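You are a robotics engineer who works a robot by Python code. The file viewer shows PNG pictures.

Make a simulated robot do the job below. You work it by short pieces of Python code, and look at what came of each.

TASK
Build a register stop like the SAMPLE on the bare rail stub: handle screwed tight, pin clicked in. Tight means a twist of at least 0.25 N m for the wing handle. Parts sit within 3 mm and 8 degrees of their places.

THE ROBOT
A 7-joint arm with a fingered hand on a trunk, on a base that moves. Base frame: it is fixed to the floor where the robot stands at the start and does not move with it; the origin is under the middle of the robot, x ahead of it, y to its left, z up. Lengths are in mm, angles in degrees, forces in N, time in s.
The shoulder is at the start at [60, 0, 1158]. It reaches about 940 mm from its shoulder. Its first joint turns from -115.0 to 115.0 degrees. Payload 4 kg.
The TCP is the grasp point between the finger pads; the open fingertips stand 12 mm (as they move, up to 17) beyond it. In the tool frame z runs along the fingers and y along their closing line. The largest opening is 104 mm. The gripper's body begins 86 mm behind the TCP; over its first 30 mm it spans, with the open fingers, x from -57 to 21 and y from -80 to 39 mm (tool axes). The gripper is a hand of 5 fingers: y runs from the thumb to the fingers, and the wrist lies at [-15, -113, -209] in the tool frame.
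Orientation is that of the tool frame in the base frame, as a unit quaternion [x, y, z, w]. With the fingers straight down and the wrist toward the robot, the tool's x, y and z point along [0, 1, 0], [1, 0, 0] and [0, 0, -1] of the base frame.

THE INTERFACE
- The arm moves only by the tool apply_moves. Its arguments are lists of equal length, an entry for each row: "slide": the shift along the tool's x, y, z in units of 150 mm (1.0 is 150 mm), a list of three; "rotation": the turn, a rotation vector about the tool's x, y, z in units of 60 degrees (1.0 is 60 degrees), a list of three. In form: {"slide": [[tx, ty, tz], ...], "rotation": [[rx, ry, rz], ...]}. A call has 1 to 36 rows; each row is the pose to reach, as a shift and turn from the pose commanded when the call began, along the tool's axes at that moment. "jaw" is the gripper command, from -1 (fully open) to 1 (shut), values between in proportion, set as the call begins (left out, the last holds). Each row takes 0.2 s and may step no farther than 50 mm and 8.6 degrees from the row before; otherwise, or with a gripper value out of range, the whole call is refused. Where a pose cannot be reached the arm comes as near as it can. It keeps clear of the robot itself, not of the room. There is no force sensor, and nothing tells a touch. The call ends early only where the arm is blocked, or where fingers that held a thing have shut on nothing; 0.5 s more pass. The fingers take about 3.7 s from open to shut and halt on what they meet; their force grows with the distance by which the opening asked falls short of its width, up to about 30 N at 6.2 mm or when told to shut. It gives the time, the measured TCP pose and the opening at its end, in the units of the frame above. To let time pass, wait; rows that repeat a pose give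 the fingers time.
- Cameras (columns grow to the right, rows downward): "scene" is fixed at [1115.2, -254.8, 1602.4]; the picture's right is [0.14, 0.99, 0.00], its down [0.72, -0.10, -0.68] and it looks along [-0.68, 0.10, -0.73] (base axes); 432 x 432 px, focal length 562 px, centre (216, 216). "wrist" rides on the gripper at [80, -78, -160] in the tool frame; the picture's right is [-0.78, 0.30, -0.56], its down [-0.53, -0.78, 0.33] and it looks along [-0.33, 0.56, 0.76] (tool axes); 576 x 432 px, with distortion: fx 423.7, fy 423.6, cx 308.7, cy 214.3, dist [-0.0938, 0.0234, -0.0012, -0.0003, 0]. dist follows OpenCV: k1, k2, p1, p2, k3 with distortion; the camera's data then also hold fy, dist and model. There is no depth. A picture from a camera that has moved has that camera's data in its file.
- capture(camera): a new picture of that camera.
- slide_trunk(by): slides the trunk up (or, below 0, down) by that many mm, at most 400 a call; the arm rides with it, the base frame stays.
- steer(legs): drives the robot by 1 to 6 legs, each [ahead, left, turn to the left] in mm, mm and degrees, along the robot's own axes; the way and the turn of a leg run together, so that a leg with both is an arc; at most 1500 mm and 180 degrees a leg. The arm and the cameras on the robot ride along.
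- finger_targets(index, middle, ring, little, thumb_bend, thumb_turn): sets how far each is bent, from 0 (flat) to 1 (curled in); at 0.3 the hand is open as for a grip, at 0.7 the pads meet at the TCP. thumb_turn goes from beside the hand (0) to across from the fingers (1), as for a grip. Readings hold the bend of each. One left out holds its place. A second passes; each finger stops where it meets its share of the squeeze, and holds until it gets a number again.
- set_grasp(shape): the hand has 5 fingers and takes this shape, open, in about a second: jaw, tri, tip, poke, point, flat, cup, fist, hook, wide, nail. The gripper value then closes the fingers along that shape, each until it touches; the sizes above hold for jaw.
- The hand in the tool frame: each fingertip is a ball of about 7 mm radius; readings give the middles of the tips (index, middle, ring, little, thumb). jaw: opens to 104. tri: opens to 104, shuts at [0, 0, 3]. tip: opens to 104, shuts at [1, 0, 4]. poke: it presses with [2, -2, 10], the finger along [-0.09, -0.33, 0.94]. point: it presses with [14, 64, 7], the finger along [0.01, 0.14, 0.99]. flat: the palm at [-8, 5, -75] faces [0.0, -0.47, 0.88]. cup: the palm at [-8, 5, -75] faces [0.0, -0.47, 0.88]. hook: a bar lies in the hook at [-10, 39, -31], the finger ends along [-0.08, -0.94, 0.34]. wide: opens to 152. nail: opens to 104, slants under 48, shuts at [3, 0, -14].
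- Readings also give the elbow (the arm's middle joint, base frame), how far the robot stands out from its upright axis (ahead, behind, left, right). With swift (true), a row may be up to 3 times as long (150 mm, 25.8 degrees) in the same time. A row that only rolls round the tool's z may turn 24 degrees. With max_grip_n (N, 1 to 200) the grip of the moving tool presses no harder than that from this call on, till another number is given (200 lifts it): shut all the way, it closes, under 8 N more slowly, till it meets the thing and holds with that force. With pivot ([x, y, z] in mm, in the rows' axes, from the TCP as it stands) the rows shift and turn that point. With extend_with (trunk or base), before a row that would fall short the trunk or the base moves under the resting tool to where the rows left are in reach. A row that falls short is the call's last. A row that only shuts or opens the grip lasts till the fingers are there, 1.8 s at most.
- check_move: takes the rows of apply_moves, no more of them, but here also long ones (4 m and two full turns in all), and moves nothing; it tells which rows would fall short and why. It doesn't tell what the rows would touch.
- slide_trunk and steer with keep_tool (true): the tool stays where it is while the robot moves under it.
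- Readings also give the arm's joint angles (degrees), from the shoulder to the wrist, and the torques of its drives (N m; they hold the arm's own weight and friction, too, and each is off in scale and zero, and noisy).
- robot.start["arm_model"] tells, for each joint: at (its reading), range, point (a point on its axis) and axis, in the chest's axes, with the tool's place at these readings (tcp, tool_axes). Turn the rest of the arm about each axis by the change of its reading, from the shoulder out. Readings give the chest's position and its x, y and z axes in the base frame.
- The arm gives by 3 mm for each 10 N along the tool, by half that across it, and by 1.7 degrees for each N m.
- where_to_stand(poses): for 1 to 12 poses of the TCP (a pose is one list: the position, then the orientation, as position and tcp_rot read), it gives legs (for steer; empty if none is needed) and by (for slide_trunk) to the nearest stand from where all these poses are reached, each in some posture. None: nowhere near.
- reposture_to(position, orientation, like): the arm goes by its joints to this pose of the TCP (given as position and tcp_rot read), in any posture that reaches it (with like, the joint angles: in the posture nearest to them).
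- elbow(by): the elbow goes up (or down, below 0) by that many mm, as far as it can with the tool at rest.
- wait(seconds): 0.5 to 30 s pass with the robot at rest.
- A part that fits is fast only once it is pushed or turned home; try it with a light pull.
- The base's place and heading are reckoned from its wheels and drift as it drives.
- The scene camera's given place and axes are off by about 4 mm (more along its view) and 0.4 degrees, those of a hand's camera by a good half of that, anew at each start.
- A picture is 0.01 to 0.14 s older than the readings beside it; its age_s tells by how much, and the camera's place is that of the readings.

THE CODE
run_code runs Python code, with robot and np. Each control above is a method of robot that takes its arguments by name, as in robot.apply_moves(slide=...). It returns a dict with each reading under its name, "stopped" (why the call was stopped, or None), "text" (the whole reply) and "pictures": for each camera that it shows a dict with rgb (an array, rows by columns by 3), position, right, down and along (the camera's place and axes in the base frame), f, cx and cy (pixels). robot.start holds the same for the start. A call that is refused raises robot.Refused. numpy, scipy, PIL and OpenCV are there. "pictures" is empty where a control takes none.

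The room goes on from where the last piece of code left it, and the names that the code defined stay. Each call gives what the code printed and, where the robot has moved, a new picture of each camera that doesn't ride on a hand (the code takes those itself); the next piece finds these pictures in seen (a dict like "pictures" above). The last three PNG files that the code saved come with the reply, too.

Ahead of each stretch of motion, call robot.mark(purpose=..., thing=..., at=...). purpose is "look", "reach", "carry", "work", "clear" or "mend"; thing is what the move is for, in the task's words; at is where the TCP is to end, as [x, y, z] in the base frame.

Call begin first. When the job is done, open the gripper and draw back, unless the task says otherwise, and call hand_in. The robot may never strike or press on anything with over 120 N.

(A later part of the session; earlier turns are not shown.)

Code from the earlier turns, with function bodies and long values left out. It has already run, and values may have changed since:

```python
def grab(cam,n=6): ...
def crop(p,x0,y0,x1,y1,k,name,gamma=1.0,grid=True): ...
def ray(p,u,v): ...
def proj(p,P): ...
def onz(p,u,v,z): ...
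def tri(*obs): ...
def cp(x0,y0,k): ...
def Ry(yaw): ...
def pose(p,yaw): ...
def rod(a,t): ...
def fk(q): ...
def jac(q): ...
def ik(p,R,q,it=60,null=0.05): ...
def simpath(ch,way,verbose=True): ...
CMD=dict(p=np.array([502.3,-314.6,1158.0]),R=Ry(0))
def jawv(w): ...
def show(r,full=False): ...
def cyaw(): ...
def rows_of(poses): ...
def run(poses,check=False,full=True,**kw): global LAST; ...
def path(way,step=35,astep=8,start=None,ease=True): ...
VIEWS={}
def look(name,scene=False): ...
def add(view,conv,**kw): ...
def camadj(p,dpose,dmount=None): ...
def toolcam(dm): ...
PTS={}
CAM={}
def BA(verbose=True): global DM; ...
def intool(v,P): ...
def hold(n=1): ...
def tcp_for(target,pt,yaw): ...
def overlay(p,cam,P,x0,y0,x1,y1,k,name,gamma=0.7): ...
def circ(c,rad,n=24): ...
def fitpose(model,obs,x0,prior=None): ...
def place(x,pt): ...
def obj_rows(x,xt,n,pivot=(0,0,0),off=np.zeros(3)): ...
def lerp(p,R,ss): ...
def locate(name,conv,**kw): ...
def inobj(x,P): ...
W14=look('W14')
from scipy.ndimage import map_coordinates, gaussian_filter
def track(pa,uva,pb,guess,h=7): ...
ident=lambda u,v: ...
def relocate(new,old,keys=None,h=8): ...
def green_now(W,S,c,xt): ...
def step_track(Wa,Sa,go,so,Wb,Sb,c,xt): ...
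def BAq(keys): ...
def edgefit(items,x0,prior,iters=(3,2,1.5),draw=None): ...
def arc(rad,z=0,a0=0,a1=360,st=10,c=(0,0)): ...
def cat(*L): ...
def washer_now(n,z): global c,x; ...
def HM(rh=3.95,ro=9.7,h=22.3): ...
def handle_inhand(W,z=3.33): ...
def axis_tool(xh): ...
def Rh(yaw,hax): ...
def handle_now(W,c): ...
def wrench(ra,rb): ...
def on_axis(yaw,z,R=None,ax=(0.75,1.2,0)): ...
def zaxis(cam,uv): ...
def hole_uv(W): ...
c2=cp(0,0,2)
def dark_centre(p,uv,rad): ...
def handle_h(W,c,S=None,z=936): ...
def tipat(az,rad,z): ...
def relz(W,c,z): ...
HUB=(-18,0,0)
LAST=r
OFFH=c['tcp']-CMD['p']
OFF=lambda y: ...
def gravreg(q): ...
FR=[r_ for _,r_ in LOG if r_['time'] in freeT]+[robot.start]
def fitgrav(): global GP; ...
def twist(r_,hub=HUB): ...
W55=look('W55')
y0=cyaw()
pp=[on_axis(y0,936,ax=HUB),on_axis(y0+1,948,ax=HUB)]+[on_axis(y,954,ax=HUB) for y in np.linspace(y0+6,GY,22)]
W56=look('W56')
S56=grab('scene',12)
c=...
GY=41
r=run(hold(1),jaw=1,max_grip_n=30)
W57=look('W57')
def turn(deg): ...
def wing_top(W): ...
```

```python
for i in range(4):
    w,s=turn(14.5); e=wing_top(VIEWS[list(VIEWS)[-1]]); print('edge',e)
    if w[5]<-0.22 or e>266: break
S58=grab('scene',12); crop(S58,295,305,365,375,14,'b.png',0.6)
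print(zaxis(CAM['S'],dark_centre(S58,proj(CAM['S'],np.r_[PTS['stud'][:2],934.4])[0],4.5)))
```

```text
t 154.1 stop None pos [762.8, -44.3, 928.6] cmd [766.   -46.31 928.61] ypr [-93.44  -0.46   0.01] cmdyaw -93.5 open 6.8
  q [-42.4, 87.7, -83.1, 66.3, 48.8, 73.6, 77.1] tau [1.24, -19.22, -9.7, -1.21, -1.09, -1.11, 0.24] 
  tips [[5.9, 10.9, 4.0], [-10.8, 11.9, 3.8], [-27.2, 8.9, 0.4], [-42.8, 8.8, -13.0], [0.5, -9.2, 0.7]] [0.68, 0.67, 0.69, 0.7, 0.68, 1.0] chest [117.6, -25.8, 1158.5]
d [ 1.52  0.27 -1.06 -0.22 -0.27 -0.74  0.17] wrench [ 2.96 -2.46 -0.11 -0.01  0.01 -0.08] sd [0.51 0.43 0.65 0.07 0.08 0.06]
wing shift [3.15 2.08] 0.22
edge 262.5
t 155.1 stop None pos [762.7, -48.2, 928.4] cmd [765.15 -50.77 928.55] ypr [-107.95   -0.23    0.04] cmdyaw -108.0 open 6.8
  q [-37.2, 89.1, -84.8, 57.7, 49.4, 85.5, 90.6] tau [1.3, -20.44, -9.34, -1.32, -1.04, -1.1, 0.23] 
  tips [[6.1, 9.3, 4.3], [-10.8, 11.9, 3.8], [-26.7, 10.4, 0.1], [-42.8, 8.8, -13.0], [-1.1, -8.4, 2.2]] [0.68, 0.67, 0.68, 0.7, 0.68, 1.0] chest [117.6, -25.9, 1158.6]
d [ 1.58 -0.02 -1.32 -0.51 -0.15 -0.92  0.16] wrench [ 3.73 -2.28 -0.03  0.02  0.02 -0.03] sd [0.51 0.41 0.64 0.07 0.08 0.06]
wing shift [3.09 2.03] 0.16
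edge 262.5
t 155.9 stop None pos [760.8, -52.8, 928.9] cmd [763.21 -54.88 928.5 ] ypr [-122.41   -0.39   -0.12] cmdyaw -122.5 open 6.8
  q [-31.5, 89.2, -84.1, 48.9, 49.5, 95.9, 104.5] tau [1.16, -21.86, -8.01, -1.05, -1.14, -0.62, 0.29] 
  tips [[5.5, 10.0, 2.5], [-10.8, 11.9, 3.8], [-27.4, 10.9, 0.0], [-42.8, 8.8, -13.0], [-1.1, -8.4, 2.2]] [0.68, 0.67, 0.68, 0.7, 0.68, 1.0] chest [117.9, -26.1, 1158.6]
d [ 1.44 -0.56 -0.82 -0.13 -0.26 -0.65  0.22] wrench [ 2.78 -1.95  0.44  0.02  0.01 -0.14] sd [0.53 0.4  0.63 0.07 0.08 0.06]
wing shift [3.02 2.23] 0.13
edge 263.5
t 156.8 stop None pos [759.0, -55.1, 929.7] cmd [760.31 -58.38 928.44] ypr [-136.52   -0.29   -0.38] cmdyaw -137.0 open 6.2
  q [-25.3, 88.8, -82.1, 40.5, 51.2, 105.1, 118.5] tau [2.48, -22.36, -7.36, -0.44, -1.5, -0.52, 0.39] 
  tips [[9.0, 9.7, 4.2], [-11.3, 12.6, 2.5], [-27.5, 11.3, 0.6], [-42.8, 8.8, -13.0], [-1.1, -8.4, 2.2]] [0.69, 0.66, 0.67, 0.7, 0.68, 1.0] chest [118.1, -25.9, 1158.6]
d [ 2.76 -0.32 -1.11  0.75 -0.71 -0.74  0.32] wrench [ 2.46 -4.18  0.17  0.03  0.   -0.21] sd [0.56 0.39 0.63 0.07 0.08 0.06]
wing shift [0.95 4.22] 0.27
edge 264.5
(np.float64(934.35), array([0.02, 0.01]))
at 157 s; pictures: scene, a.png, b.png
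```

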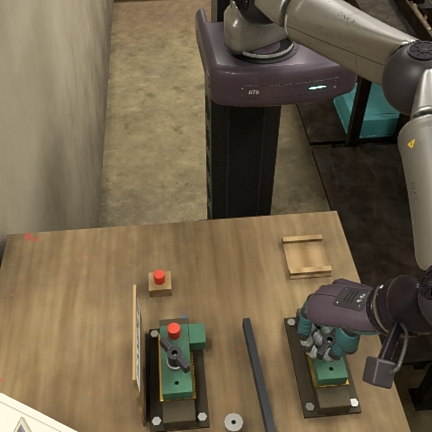

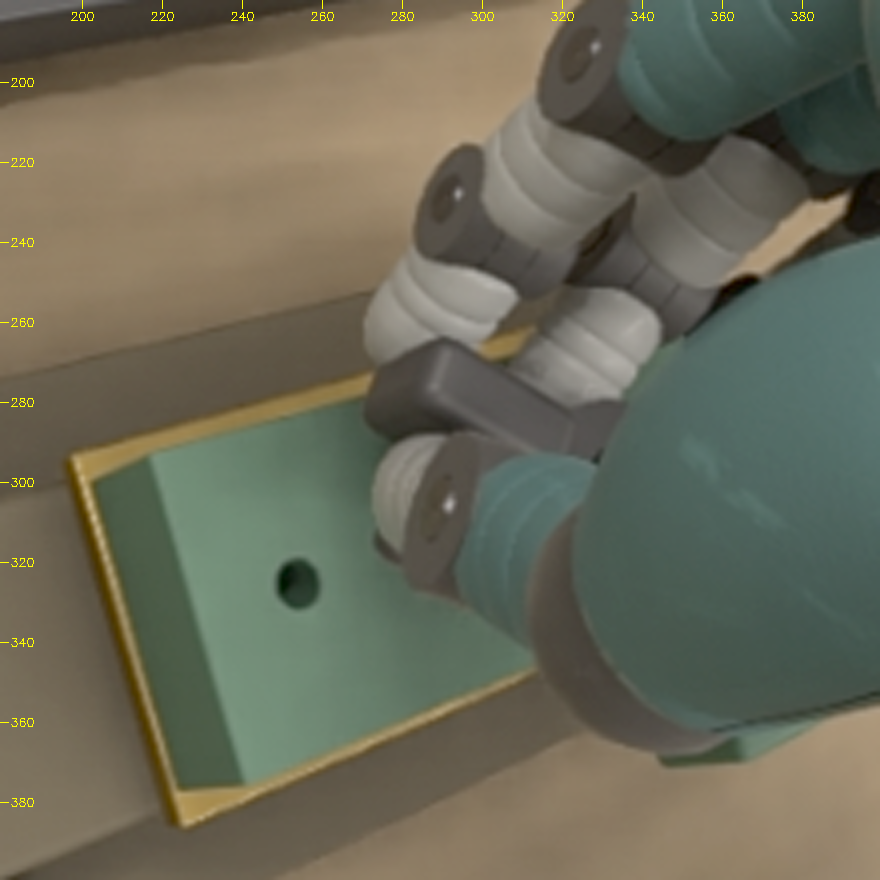

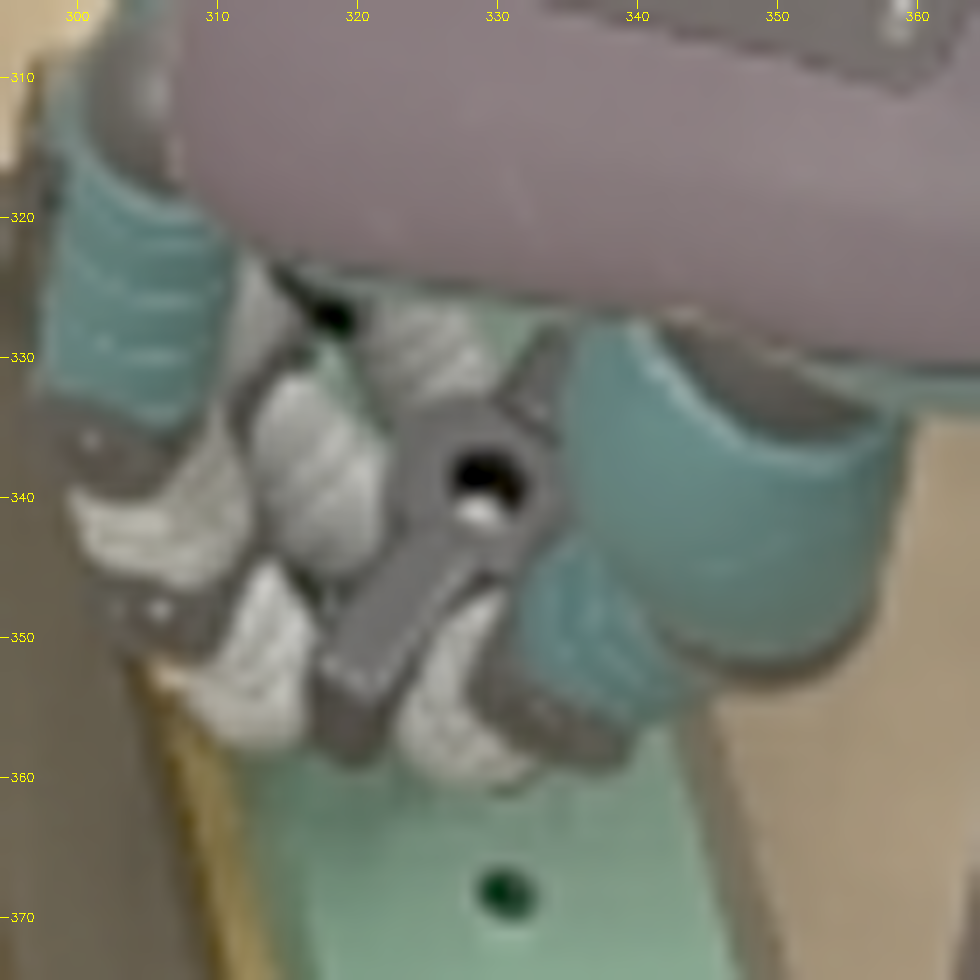

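```python
run([on_axis(y,928.4,ax=HUB) for y in np.arange(-142,-175,-5)],check=True)
w,s=turn(10); e=wing_top(VIEWS[list(VIEWS)[-1]]); print('edge',e)
S59=grab('scene',12); crop(S59,295,305,365,375,14,'b.png',0.6)
```

```text
every row is in reach
fingertips at the last pose, as now bent (base frame): [[741.0, -72.0, 925.0], [734.0, -52.0, 926.0], [733.0, -36.0, 928.0], [733.0, -20.0, 942.0], [757.0, -59.0, 927.0]]
t 157.7 stop None pos [755.3, -56.4, 929.0] cmd [757.83 -60.31 928.4 ] ypr [-146.46   -0.31   -0.09] cmdyaw -147.0 open 6.3
  q [-21.0, 88.6, -80.2, 35.0, 53.2, 110.6, 129.0] tau [2.5, -22.41, -6.87, -0.92, -1.39, -0.61, 0.41] 
  tips [[9.0, 8.7, 3.2], [-11.3, 12.6, 2.5], [-28.2, 11.4, 1.0], [-42.8, 8.8, -13.0], [-1.1, -8.4, 2.2]] [0.69, 0.66, 0.67, 0.7, 0.68, 1.0] chest [118.0, -26.0, 1158.6]
d [ 2.79  0.05 -1.32  0.51 -0.69 -0.96  0.34] wrench [ 3.22 -4.35 -0.49  0.01  0.01 -0.18] sd [0.58 0.39 0.64 0.07 0.08 0.06]
wing shift [1.   4.61] 0.34
edge 264.5
at 158 s; pictures: scene, a.png, b.png
```

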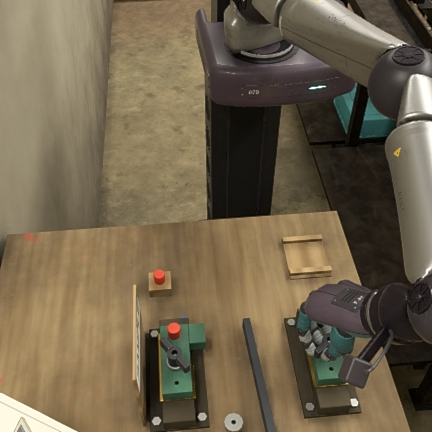

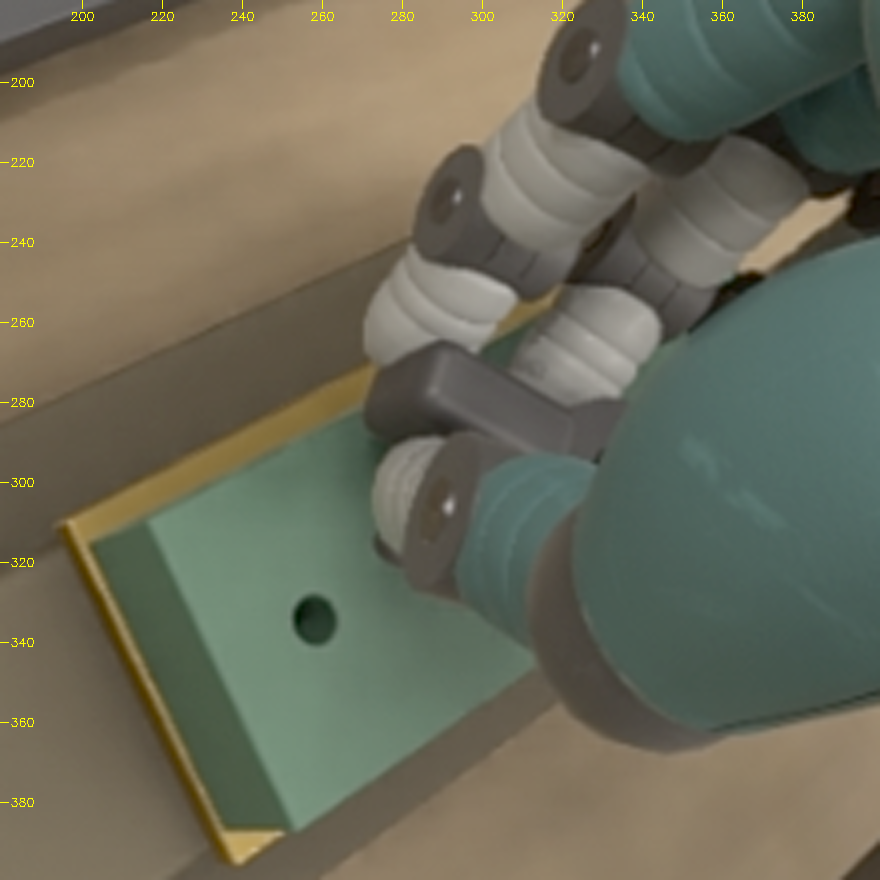

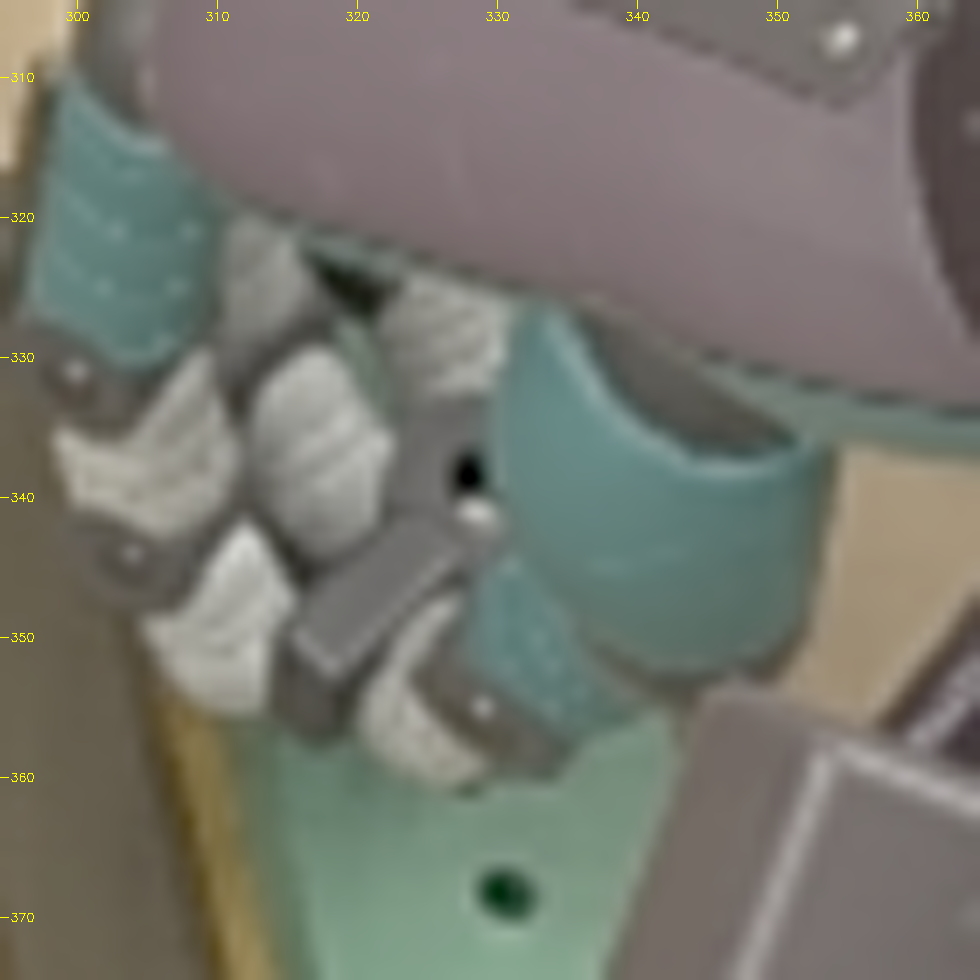

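```python
for i in range(2):
    w,s=turn(12); e=wing_top(VIEWS[list(VIEWS)[-1]]); print('edge',e)
    if w[5]<-0.4 or e>270 or LAST['stopped']: break
S60=grab('scene',12); crop(S60,295,305,365,375,14,'b.png',0.6)
```

```text
t 158.6 stop None pos [753.0, -58.7, 929.8] cmd [754.48 -62.02 928.35] ypr [-158.4    0.     0. ] cmdyaw -159.0 open 6.4
  q [-16.5, 87.4, -74.3, 30.1, 53.4, 114.7, 142.1] tau [1.61, -22.93, -6.12, -1.17, -1.38, -0.26, 0.41] 
  tips [[9.0, 8.7, 3.2], [-11.3, 12.6, 2.5], [-28.2, 11.4, 1.0], [-42.8, 8.8, -13.0], [-1.1, -8.4, 2.2]] [0.69, 0.66, 0.67, 0.7, 0.68, 1.0] chest [118.0, -26.2, 1158.5]
d [ 1.9  -0.13 -1.32  0.97 -0.82 -0.75  0.34] wrench [ 2.21 -3.94 -0.12 -0.05 -0.01 -0.17] sd [0.59 0.38 0.64 0.07 0.08 0.06]
wing shift [0.78 4.86] 0.44
edge 265.5
t 159.7 stop None pos [749.2, -59.3, 928.7] cmd [750.85 -62.99 928.31] ypr [-170.34   -0.06   -0.25] cmdyaw -171.0 open 6.2
  q [-9.9, 83.0, -49.9, 26.2, 37.8, 114.9, 158.5] tau [3.05, -22.52, -5.13, -4.24, -1.41, 0.13, 0.55] 
  tips [[9.0, 7.7, 3.3], [-10.2, 13.6, 3.2], [-28.2, 11.4, 1.0], [-41.9, 9.8, -11.9], [0.0, -8.8, 2.9]] [0.7, 0.66, 0.67, 0.7, 0.68, 1.0] chest [117.6, -26.8, 1156.8]
d [ 3.34  0.52 -1.52  0.43 -1.05 -0.49  0.48] wrench [ 1.4  -5.05 -0.39 -0.02  0.01 -0.34] sd [0.58 0.38 0.6  0.07 0.08 0.06]
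wing shift [-0.09  4.89] 0.54
edge 265.5
at 160 s; pictures: scene, a.png, b.png
```

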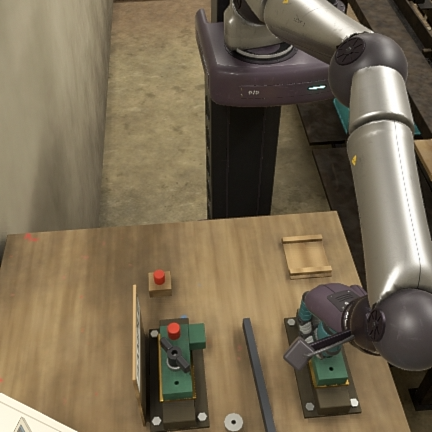

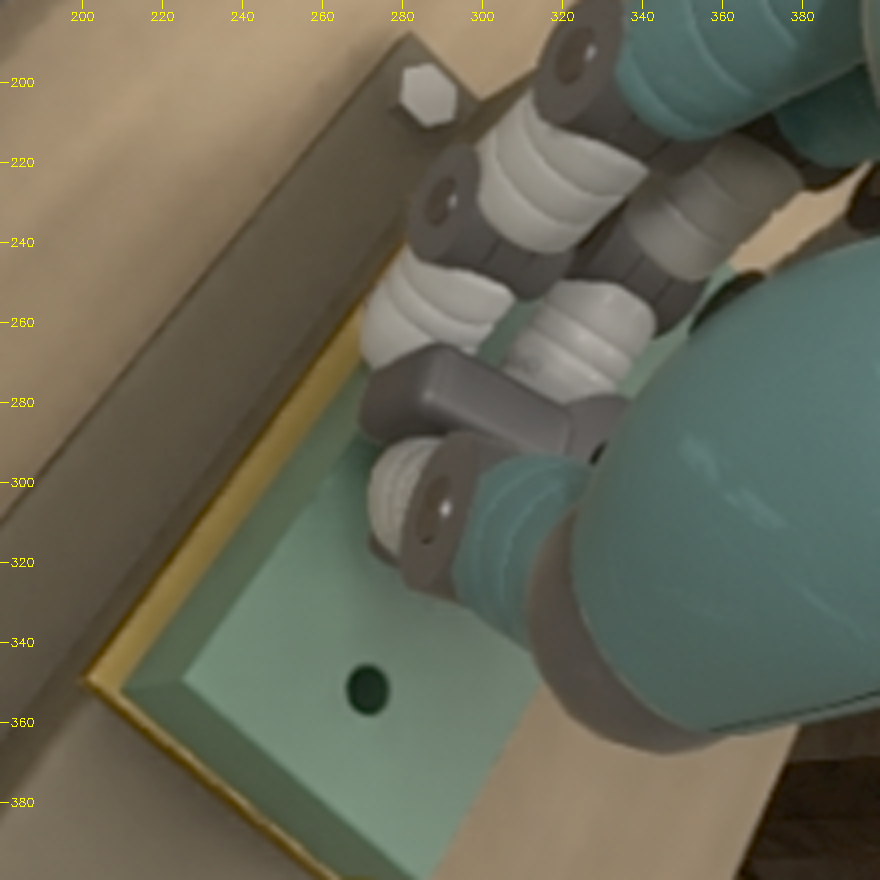

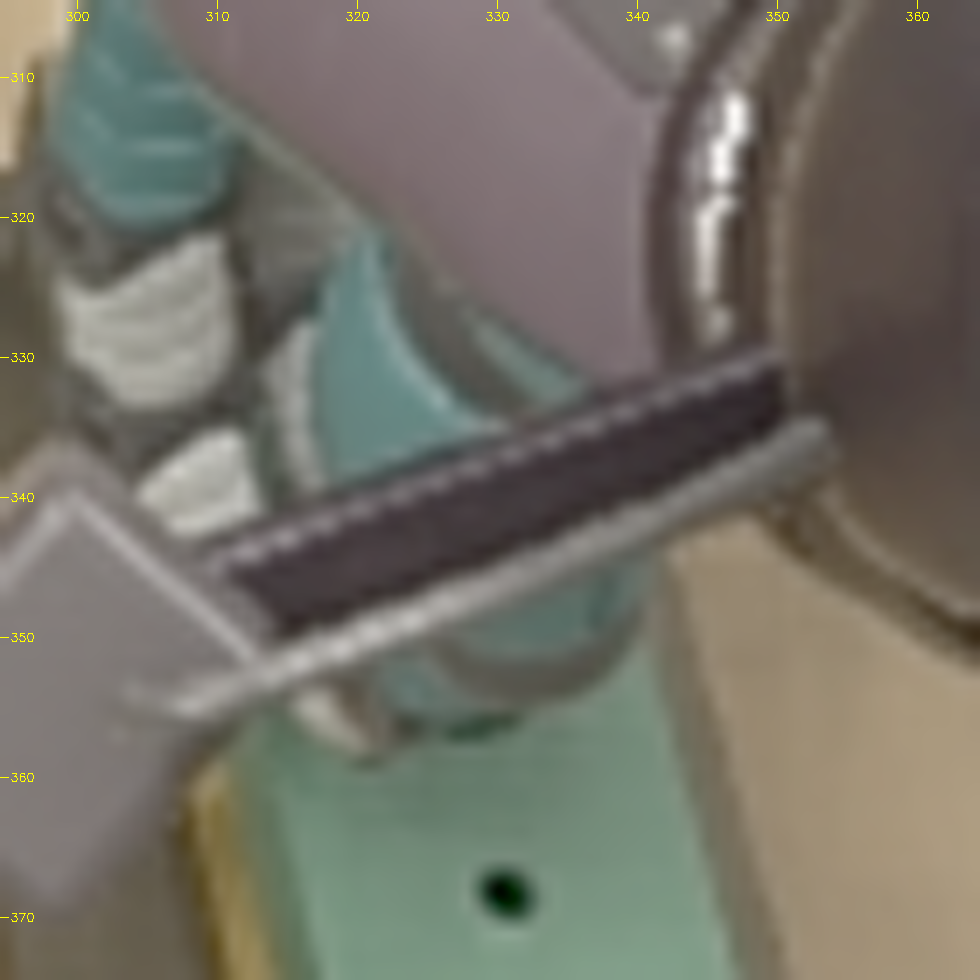

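```python
GY=14
robot.mark(purpose='reach',thing='wing handle',at=[float(v) for v in on_axis(GY,928.6,ax=HUB)[0]+OFFH])
rl=LAST
r=run(hold(1),jaw=jawv(34)); FR.append(r); twist(r)
W61=look('W61'); crop(W61,180,180,400,400,4,'c.png',0.6)
y0=cyaw()
pp=[on_axis(y0,935,ax=HUB),on_axis(y0+1,948,ax=HUB)]+[on_axis(y,953,ax=HUB) for y in np.linspace(y0+6,GY,23)]
run(pp,check=True); r=run(pp); FR.append(r); fitgrav(); twist(rl)
W62=look('W62'); S62=grab('scene',12); crop(W62,0,0,576,432,2,'a.png',0.7); crop(S62,295,305,365,375,14,'b.png',0.6)
```

```text
t 161.7 stop None pos [749.6, -61.2, 927.3] cmd [750.85 -62.99 928.31] ypr [-170.92   -0.15   -0.17] cmdyaw -171.0 open 36.0
  q [-9.9, 83.0, -49.9, 26.4, 37.8, 114.9, 158.9] tau [-0.54, -22.96, -3.72, -4.3, -0.37, 0.6, 0.04] 
  tips [[6.2, 24.1, 3.6], [-11.4, 22.8, 3.8], [-28.3, 26.0, -0.4], [-42.8, 27.2, -12.3], [-0.3, -25.3, 2.8]] [0.58, 0.57, 0.57, 0.57, 0.56, 1.0] chest [118.1, -28.3, 1157.4]
d [-0.25  0.06 -0.1   0.36 -0.01 -0.02 -0.03] wrench [-0.29  0.01 -0.36 -0.01 -0.01  0.04] sd [0.58 0.38 0.6  0.07 0.08 0.06]
every row is in reach
fingertips at the last pose, as now bent (base frame): [[763.0, -15.0, 949.0], [767.0, -31.0, 949.0], [772.0, -47.0, 953.0], [777.0, -62.0, 965.0], [717.0, -32.0, 950.0]]
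t 167.2 stop None pos [741.6, -26.4, 953.5] cmd [743.68 -27.75 952.93] ypr [14.22  0.16  0.02] cmdyaw 14.0 open 36.0
  q [25.7, 43.8, 27.8, 97.9, -29.9, 8.2, 3.4] tau [0.28, -16.04, 2.0, -6.26, 0.04, -0.9, 0.03] 
  tips [[6.2, 24.1, 3.6], [-11.4, 22.8, 3.8], [-28.3, 26.0, -0.4], [-42.8, 27.2, -12.3], [-0.3, -25.3, 2.8]] [0.57, 0.57, 0.57, 0.57, 0.56, 1.0] chest [116.2, -29.7, 1158.7]
res [0.28 0.31 0.2  0.21 0.05 0.07 0.03] zero [-0.29 -1.09 -1.1  -0.33 -0.02 -0.13  0.03] scale [ 0.   -0.01  0.02  0.01  0.01 -0.04  0.  ]
d [ 3.33  0.47 -1.5   0.38 -1.04 -0.48  0.48] wrench [ 1.45 -5.01 -0.3  -0.02  0.01 -0.34] sd [0.58 0.38 0.6  0.07 0.08 0.06]
at 167 s; pictures: scene, c.png, a.png, b.png
```

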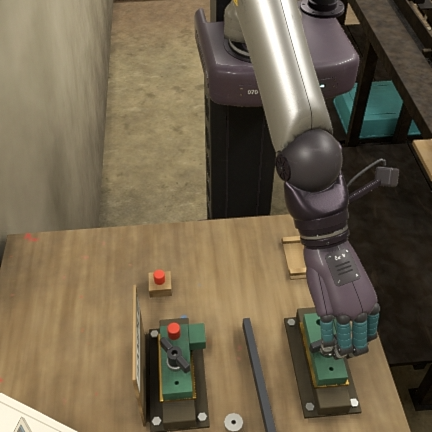

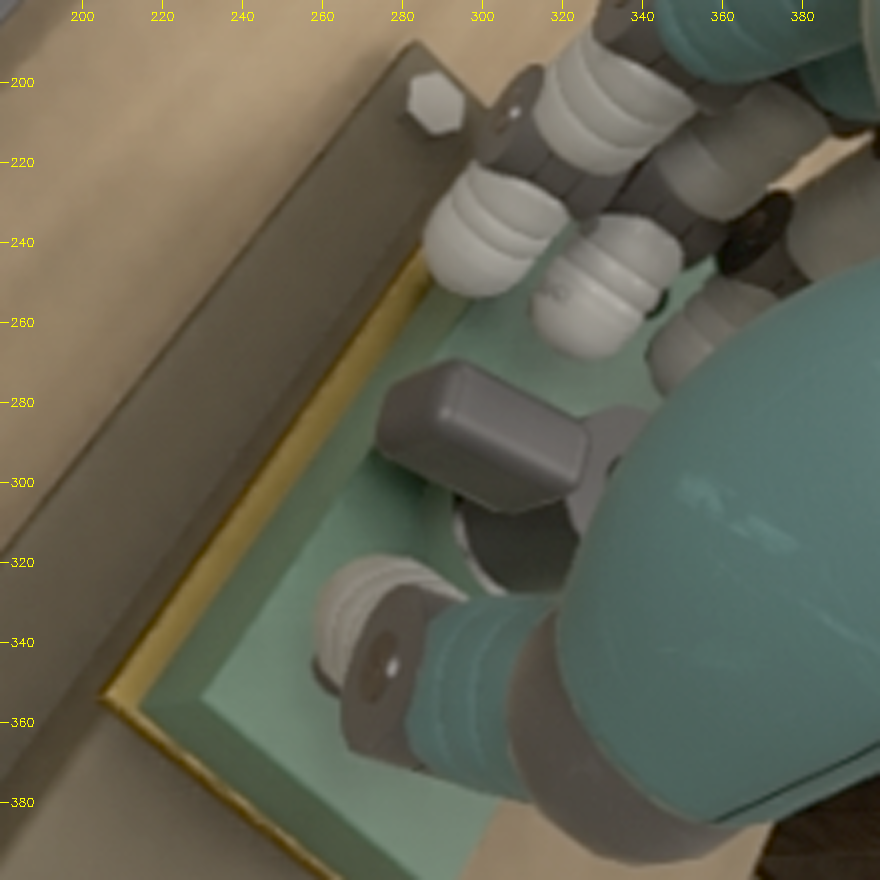

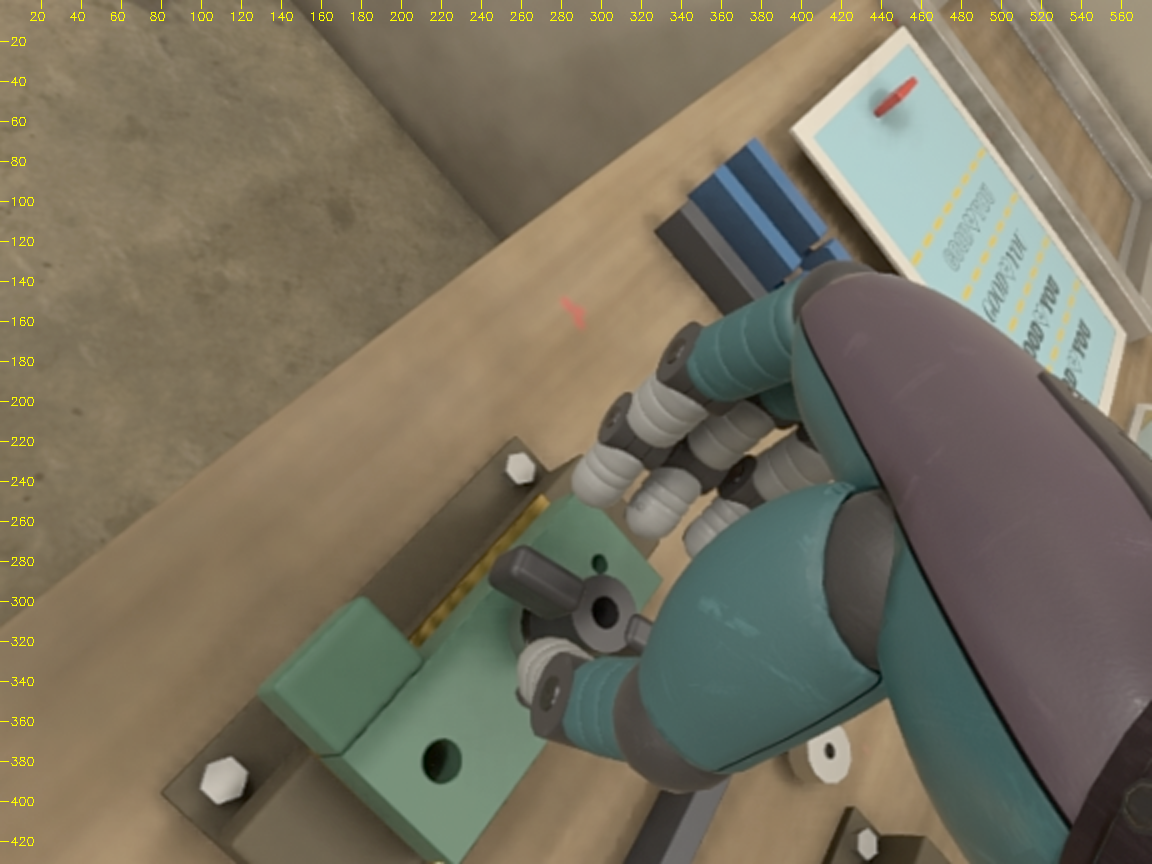

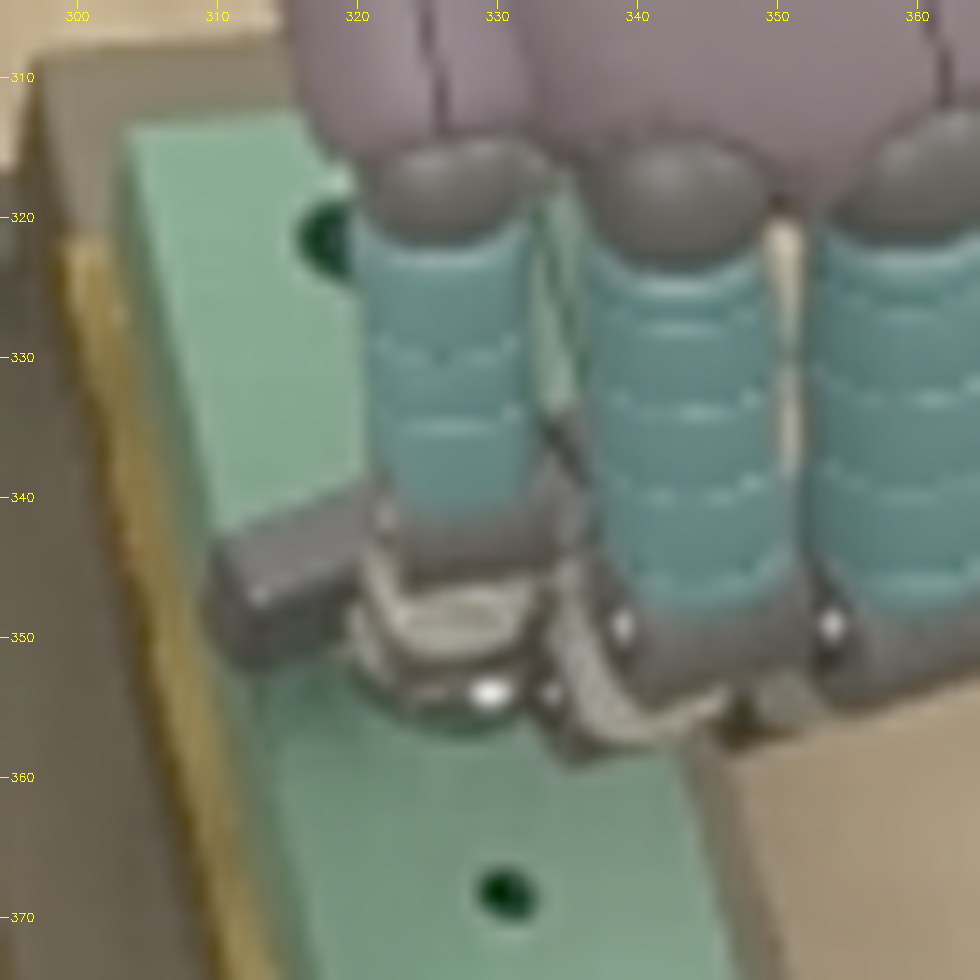

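```python
c=locate('W62',c2,bolt4=(520.5,468.5),bolt2=(224.5,780),G_big=(442,761),G_small=(599.5,564),G_c2=(664,578),base_c2=(161,793),spacer=(830,751),S_b3=(867.5,843))
handle_h(W62,c,None,934); OFFH=c['tcp']-CMD['p']
r=run([on_axis(GY,z,ax=HUB) for z in (949,939,931,928.7)]); FR.append(r)
robot.mark(purpose='work',thing='wing handle',at=[float(v) for v in on_axis(GY-40,928.6,ax=HUB)[0]+OFFH])
r=run(hold(1),jaw=1,max_grip_n=30); twist(r)
W57=look('W63'); print(wing_top(W57))
def turn(deg):
    y0=cyaw(); n=int(np.ceil(deg/6)); r=run([on_axis(y,928.7-1.25*(GY-y)/360,ax=HUB) for y in np.linspace(y0,y0-deg,n+1)[1:]]); w=twist(r)
    W=look('V%d'%round(-cyaw())); e=wing_top(W); print('edge',e); crop(W,180,180,400,400,4,'a.png',0.6); return w,e
for d in (16,12):
    w,e=turn(d)
    if w[5]<-0.5 or e>271: break
S63=grab('scene',12); crop(S63,295,305,365,375,14,'b.png',0.6)
```

```text
W62 d [ 0.18 -1.09 -0.95  0.01 -0.07 -0.12] tcp [741.74 -26.9  953.16] tcp-cmd [-1.94  0.85  0.23] res 0.57
wrist z (np.float64(933.0), array([0.24, 0.81]))
t 168.4 stop None pos [740.8, -25.7, 929.4] cmd [743.58 -25.75 928.47] ypr [14.06  0.23  0.11] cmdyaw 14.0 open 36.0
  q [23.2, 46.2, 24.5, 97.9, -30.1, 4.9, 4.2] tau [-0.72, -16.51, 1.34, -5.27, -0.06, -1.04, 0.11] 
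  tips [[6.2, 24.1, 3.6], [-11.4, 22.8, 3.8], [-28.3, 26.0, -0.4], [-42.8, 27.2, -12.3], [-0.3, -25.3, 2.8]] [0.57, 0.57, 0.57, 0.57, 0.56, 1.0] chest [116.4, -29.6, 1158.7]
t 171.5 stop None pos [741.0, -25.6, 929.4] cmd [743.58 -25.75 928.47] ypr [14.38  0.23  0.11] cmdyaw 14.0 open 5.9
  q [23.2, 46.3, 24.6, 97.8, -30.2, 5.0, 4.1] tau [-0.67, -16.62, 1.91, -6.65, 0.18, -1.23, 0.23] 
  tips [[6.9, 10.1, 4.0], [-10.9, 12.2, 2.9], [-27.9, 11.7, 0.6], [-42.6, 5.7, -12.9], [0.2, -9.2, 2.1]] [0.68, 0.67, 0.67, 0.71, 0.68, 1.0] chest [116.1, -29.6, 1158.7]
d [-0.39 -0.09  0.33 -0.94  0.17 -0.26  0.16] wrench [ 1.68  0.7  -0.22 -0.01  0.03 -0.2 ] sd [0.86 0.42 1.07 0.08 0.08 0.07]
264.5
t 172.9 stop None pos [745.4, -23.0, 929.3] cmd [748.56 -25.22 928.42] ypr [-1.3   0.16 -0.33] cmdyaw -2.0 open 6.1
  q [0.6, 43.0, -0.3, 98.8, -19.3, 1.3, 19.7] tau [0.23, -17.51, -1.32, -6.91, 0.27, -1.5, 0.36] 
  tips [[2.6, 7.9, 3.4], [-10.9, 12.2, 2.9], [-27.9, 11.7, 0.6], [-42.3, 8.2, -12.1], [-1.2, -9.6, 2.5]] [0.7, 0.67, 0.66, 0.7, 0.67, 1.0] chest [115.8, -29.2, 1158.7]
d [ 0.51 -0.76 -0.22 -0.91  0.26 -0.56  0.29] wrench [ 2.52 -0.04  0.03  0.02 -0.03 -0.35] sd [0.85 0.43 1.04 0.08 0.08 0.07]
edge 268.5
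t 173.8 stop None pos [748.8, -22.8, 930.3] cmd [752.29 -25.75 928.37] ypr [-13.08   0.27  -0.52] cmdyaw -14.0 open 5.2
  q [-13.8, 44.6, -15.7, 97.7, -10.9, 3.8, 29.6] tau [-0.35, -16.2, -3.4, -7.19, 0.45, -1.24, 0.52] 
  tips [[6.8, 6.9, 4.4], [-10.4, 12.2, 3.8], [-27.9, 13.3, 0.0], [-42.3, 10.0, -12.4], [-1.2, -9.6, 2.5]] [0.7, 0.66, 0.66, 0.69, 0.67, 1.0] chest [116.8, -28.3, 1158.1]
d [-0.07  0.57 -0.62 -1.26  0.45 -0.36  0.45] wrench [ 3.77  0.17 -2.11 -0.02  0.02 -0.54] sd [0.82 0.44 1.02 0.08 0.08 0.07]
edge 269.5
at 174 s; pictures: scene, a.png, b.png
```

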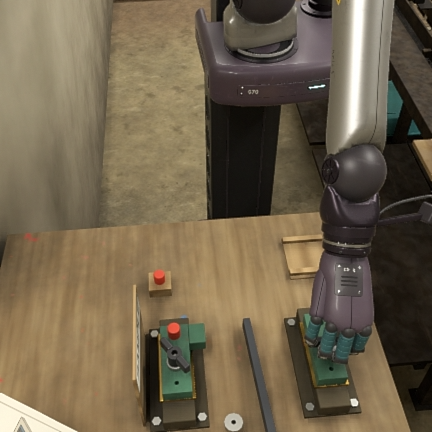

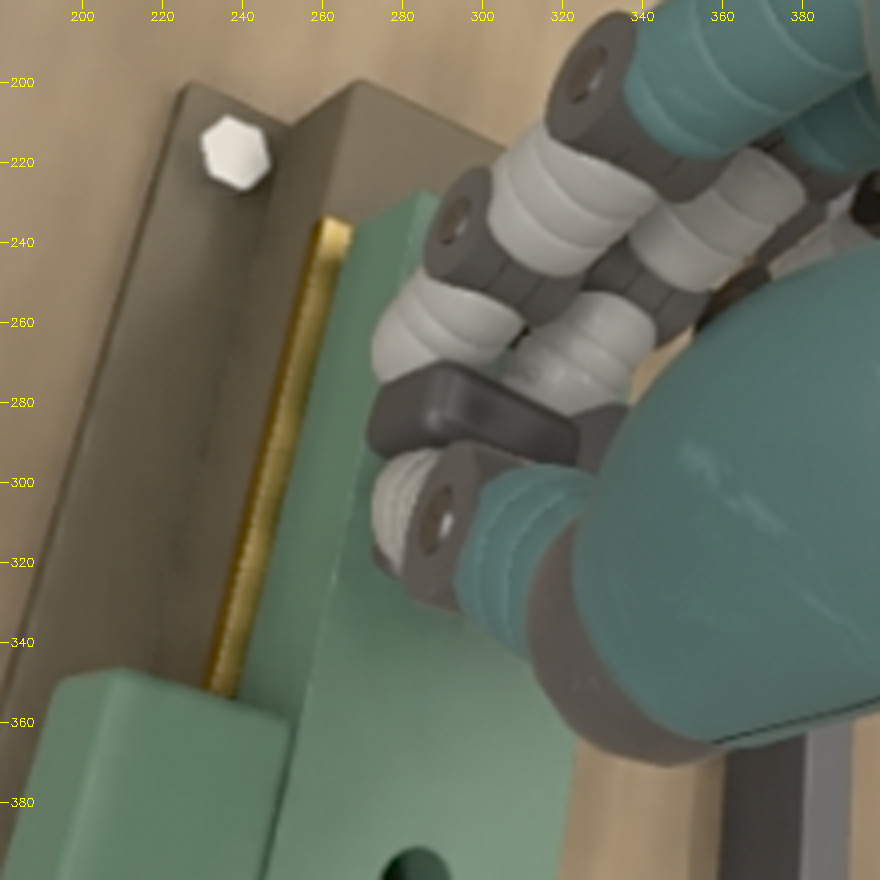

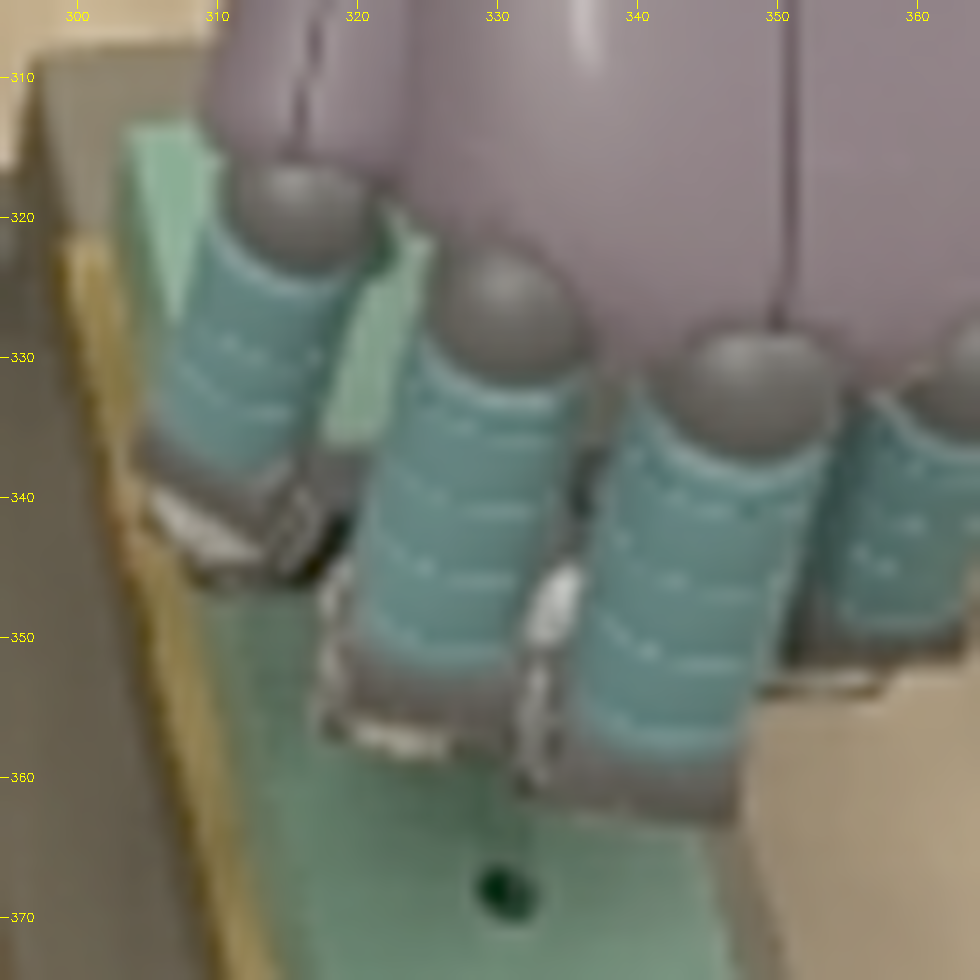

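```python
w,e=turn(6); rl=LAST
robot.mark(purpose='clear',thing='wing handle',at=[750,-25,965])
r=run(hold(1),jaw=jawv(36)); twist(r)
W64=look('W64'); crop(W64,180,180,400,400,4,'c.png',0.6)
overlay(W14,CAM['W14'],np.vstack([circ(PTS['pin_top'],9),circ(PTS['pin_top']-[0,0,17],9)]),60,85,135,165,12,'b.png',0.8); print(PTS['pin_top'],[PTS['pb%d'%i] for i in (1,2,3,4)],PTS['S_pin'],PTS['S_small'],PTS['G_big'])
```

```text
t 174.6 stop None pos [750.1, -22.6, 929.0] cmd [754.09 -26.3  928.35] ypr [-18.8    0.04  -0.25] cmdyaw -20.0 open 5.2
  q [-19.6, 46.1, -22.0, 97.0, -7.3, 5.5, 34.8] tau [0.74, -15.88, -4.62, -6.24, 0.46, -0.89, 0.58] 
  tips [[6.3, 7.4, 3.1], [-10.4, 12.2, 3.8], [-27.9, 13.3, 0.0], [-42.3, 10.0, -12.4], [-2.2, -10.9, 2.2]] [0.7, 0.67, 0.66, 0.69, 0.67, 1.0] chest [117.0, -28.0, 1158.1]
d [ 1.02  0.86 -1.12 -0.41  0.48 -0.04  0.51] wrench [ 2.8  -1.11 -2.29 -0.01  0.01 -0.66] sd [0.81 0.45 1.02 0.08 0.08 0.07]
edge 271.5
t 175.8 stop None pos [751.2, -24.3, 928.1] cmd [754.09 -26.3  928.35] ypr [-19.95   0.13  -0.19] cmdyaw -20.0 open 35.9
  q [-20.4, 46.3, -22.9, 97.0, -6.7, 5.8, 35.6] tau [-0.3, -17.06, -3.58, -5.62, -0.06, -0.84, 0.07] 
  tips [[6.4, 25.3, 3.0], [-11.1, 25.5, 3.7], [-28.0, 26.0, -0.3], [-42.9, 28.2, -13.2], [-0.5, -26.2, 3.3]] [0.56, 0.56, 0.56, 0.56, 0.56, 1.0] chest [117.1, -27.8, 1156.9]
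d [-0.02 -0.34  0.03  0.18 -0.04  0.    0.  ] wrench [-0.57  0.1   0.67  0.   -0.01  0.01] sd [0.8  0.45 1.02 0.08 0.08 0.07]
[ 564.37 -262.79  885.29] [array([ 545.59, -279.39,  868.71]), array([ 547.68, -244.27,  868.01]), array([ 583.51, -246.02,  868.47]), array([ 581.51, -281.6 ,  868.13])] [ 689.16 -249.12  920.85] [ 763.2  -253.31  903.67] [699.88 -39.68 903.41]
at 176 s; pictures: scene, a.png, c.png, b.png
```

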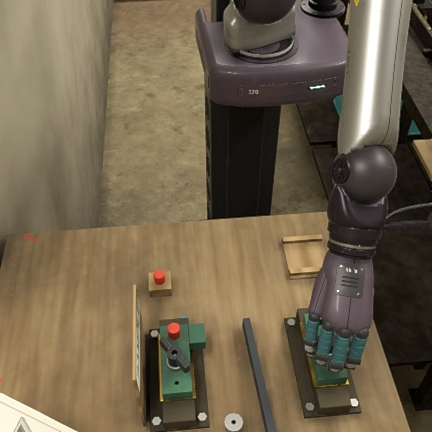

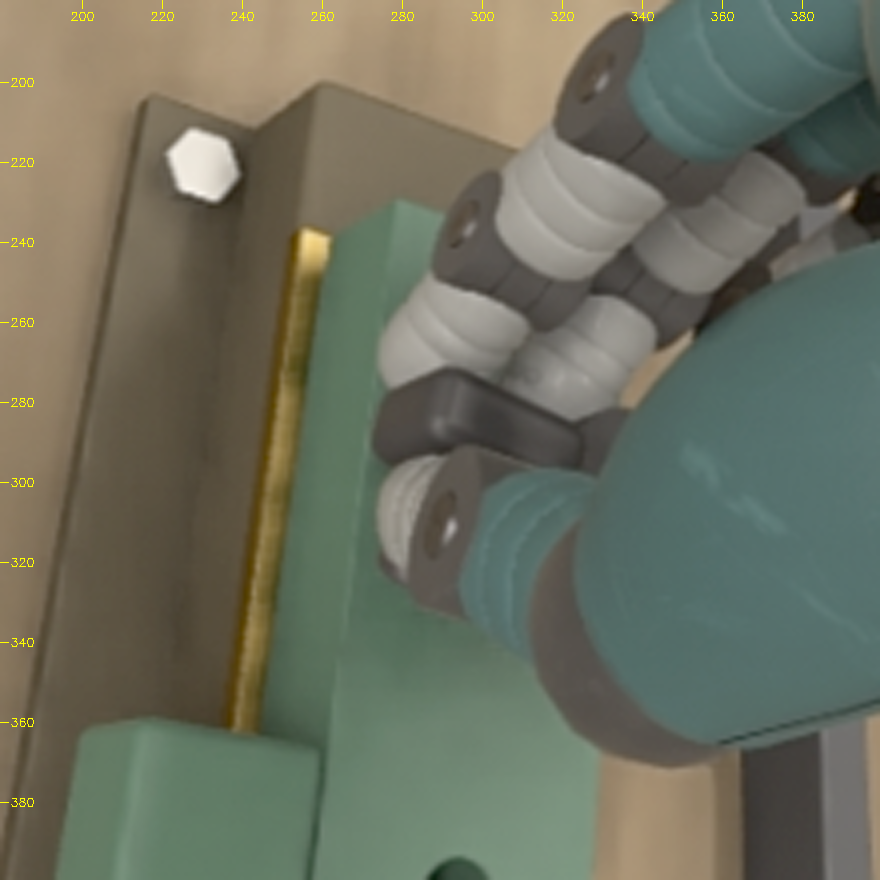

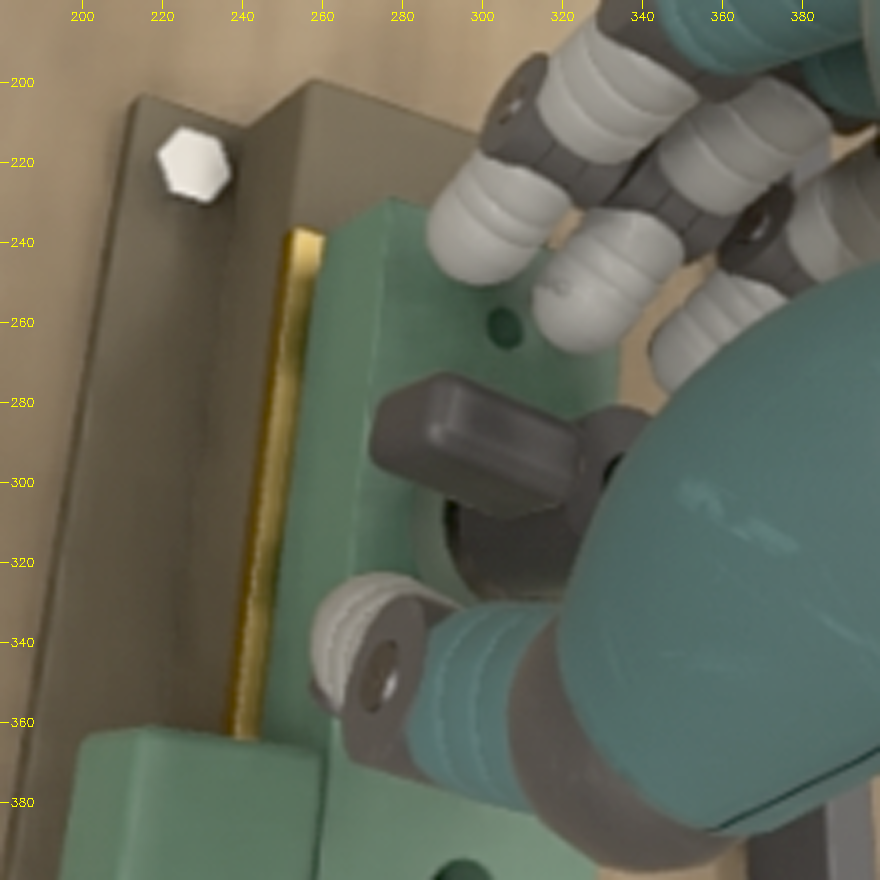

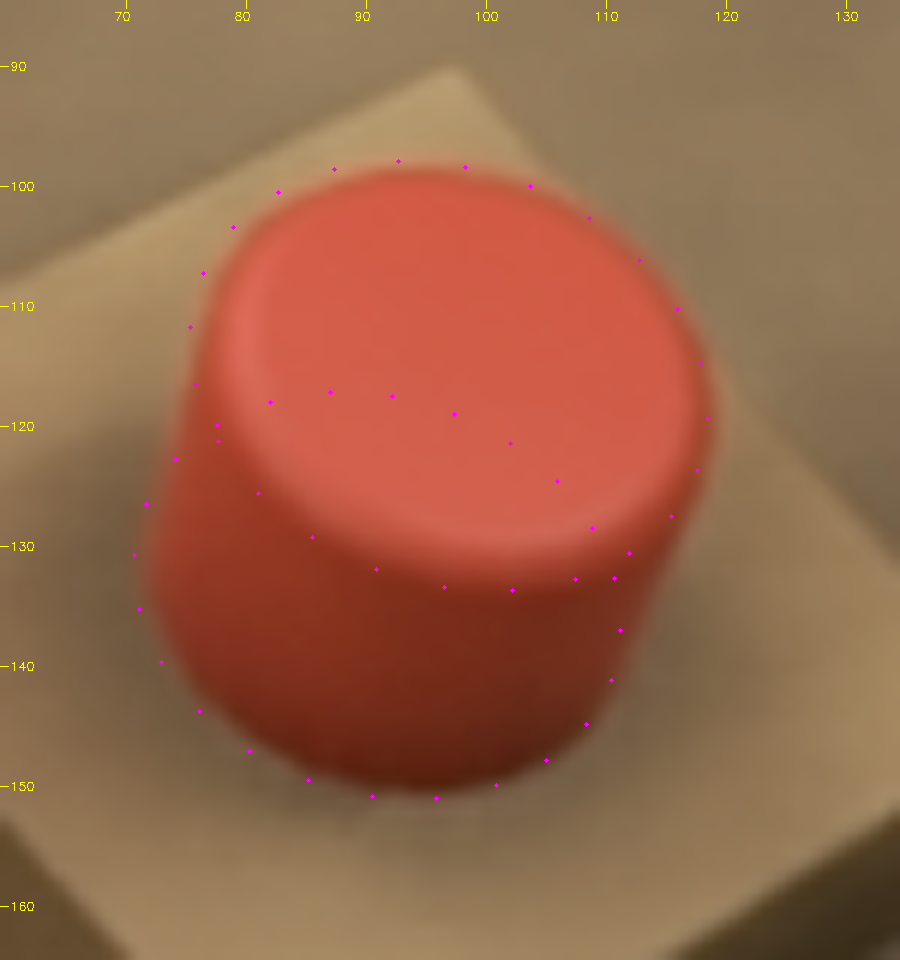

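```python
p=CMD['p'].copy()
r=run([(p+[0,0,7],Ry(-20)),(p+[0,0,22],Ry(-20)),(p+[-4,-4,34],Ry(-23)),(p+[-12,-10,40],Ry(-27))]); FR.append(r)
robot.mark(purpose='reach',thing='red pin',at=[564.4,-262.8,882])
r=robot.set_grasp(shape='tri')
yaw=-80; hp=PTS['pin_top']-[-0.8,1.0,1]
pp=path([((620,-180,965),-62),(hp+[6,8,55],yaw),(hp+[0,0,30],yaw)],step=28)
run(pp+[(hp,Ry(yaw))],check=True); r=run(pp,jaw=jawv(34)); FR.append(r)
W65=look('W65'); S65=grab('scene',12); crop(W65,0,0,576,432,2,'c.png',0.8); crop(W65,170,200,360,380,6,'a.png',0.8); crop(S65,285,295,375,415,8,'b.png',0.7)
```

```text
t 177.6 stop None pos [740.7, -33.7, 969.3] cmd [742.09 -36.3  968.35] ypr [-26.91  -0.04  -0.16] cmdyaw -27.0 open 36.1
  q [-26.0, 41.9, -29.7, 98.6, -5.2, 12.0, 40.2] tau [0.23, -14.94, -3.78, -5.49, -0.14, -0.83, 0.03] 
  tips [[6.4, 25.3, 3.0], [-11.1, 25.5, 3.7], [-28.0, 26.0, -0.3], [-42.9, 28.2, -13.2], [-0.2, -25.1, 3.4]] [0.56, 0.56, 0.56, 0.56, 0.57, 1.0] chest [116.9, -27.7, 1156.9]
every row is in reach
fingertips at the last pose, as now bent (base frame): [[582.0, -319.0, 882.0], [565.0, -322.0, 881.0], [537.0, -260.0, 939.0], [526.0, -260.0, 943.0], [553.0, -204.0, 884.0]]
t 181.9 stop None pos [563.1, -263.0, 914.8] cmd [ 565.17 -263.79  914.29] ypr [-79.9    0.09   0.24] cmdyaw -80.0 open 31.3
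  q [-19.7, 50.4, -48.8, 115.3, 8.5, 10.6, 60.6] tau [-0.39, -13.01, -5.62, -3.32, -0.06, -0.61, 0.11] 
  tips [[8.1, 23.5, 3.4], [-8.1, 23.8, 4.6], [-24.3, -7.1, -55.1], [-36.2, -7.9, -61.8], [0.3, -23.5, 3.2]] [0.57, 0.57, 0.95, 0.96, 0.58, 1.0] chest [116.8, -28.3, 1156.9]
at 182 s; pictures: scene, c.png, a.png, b.png
```

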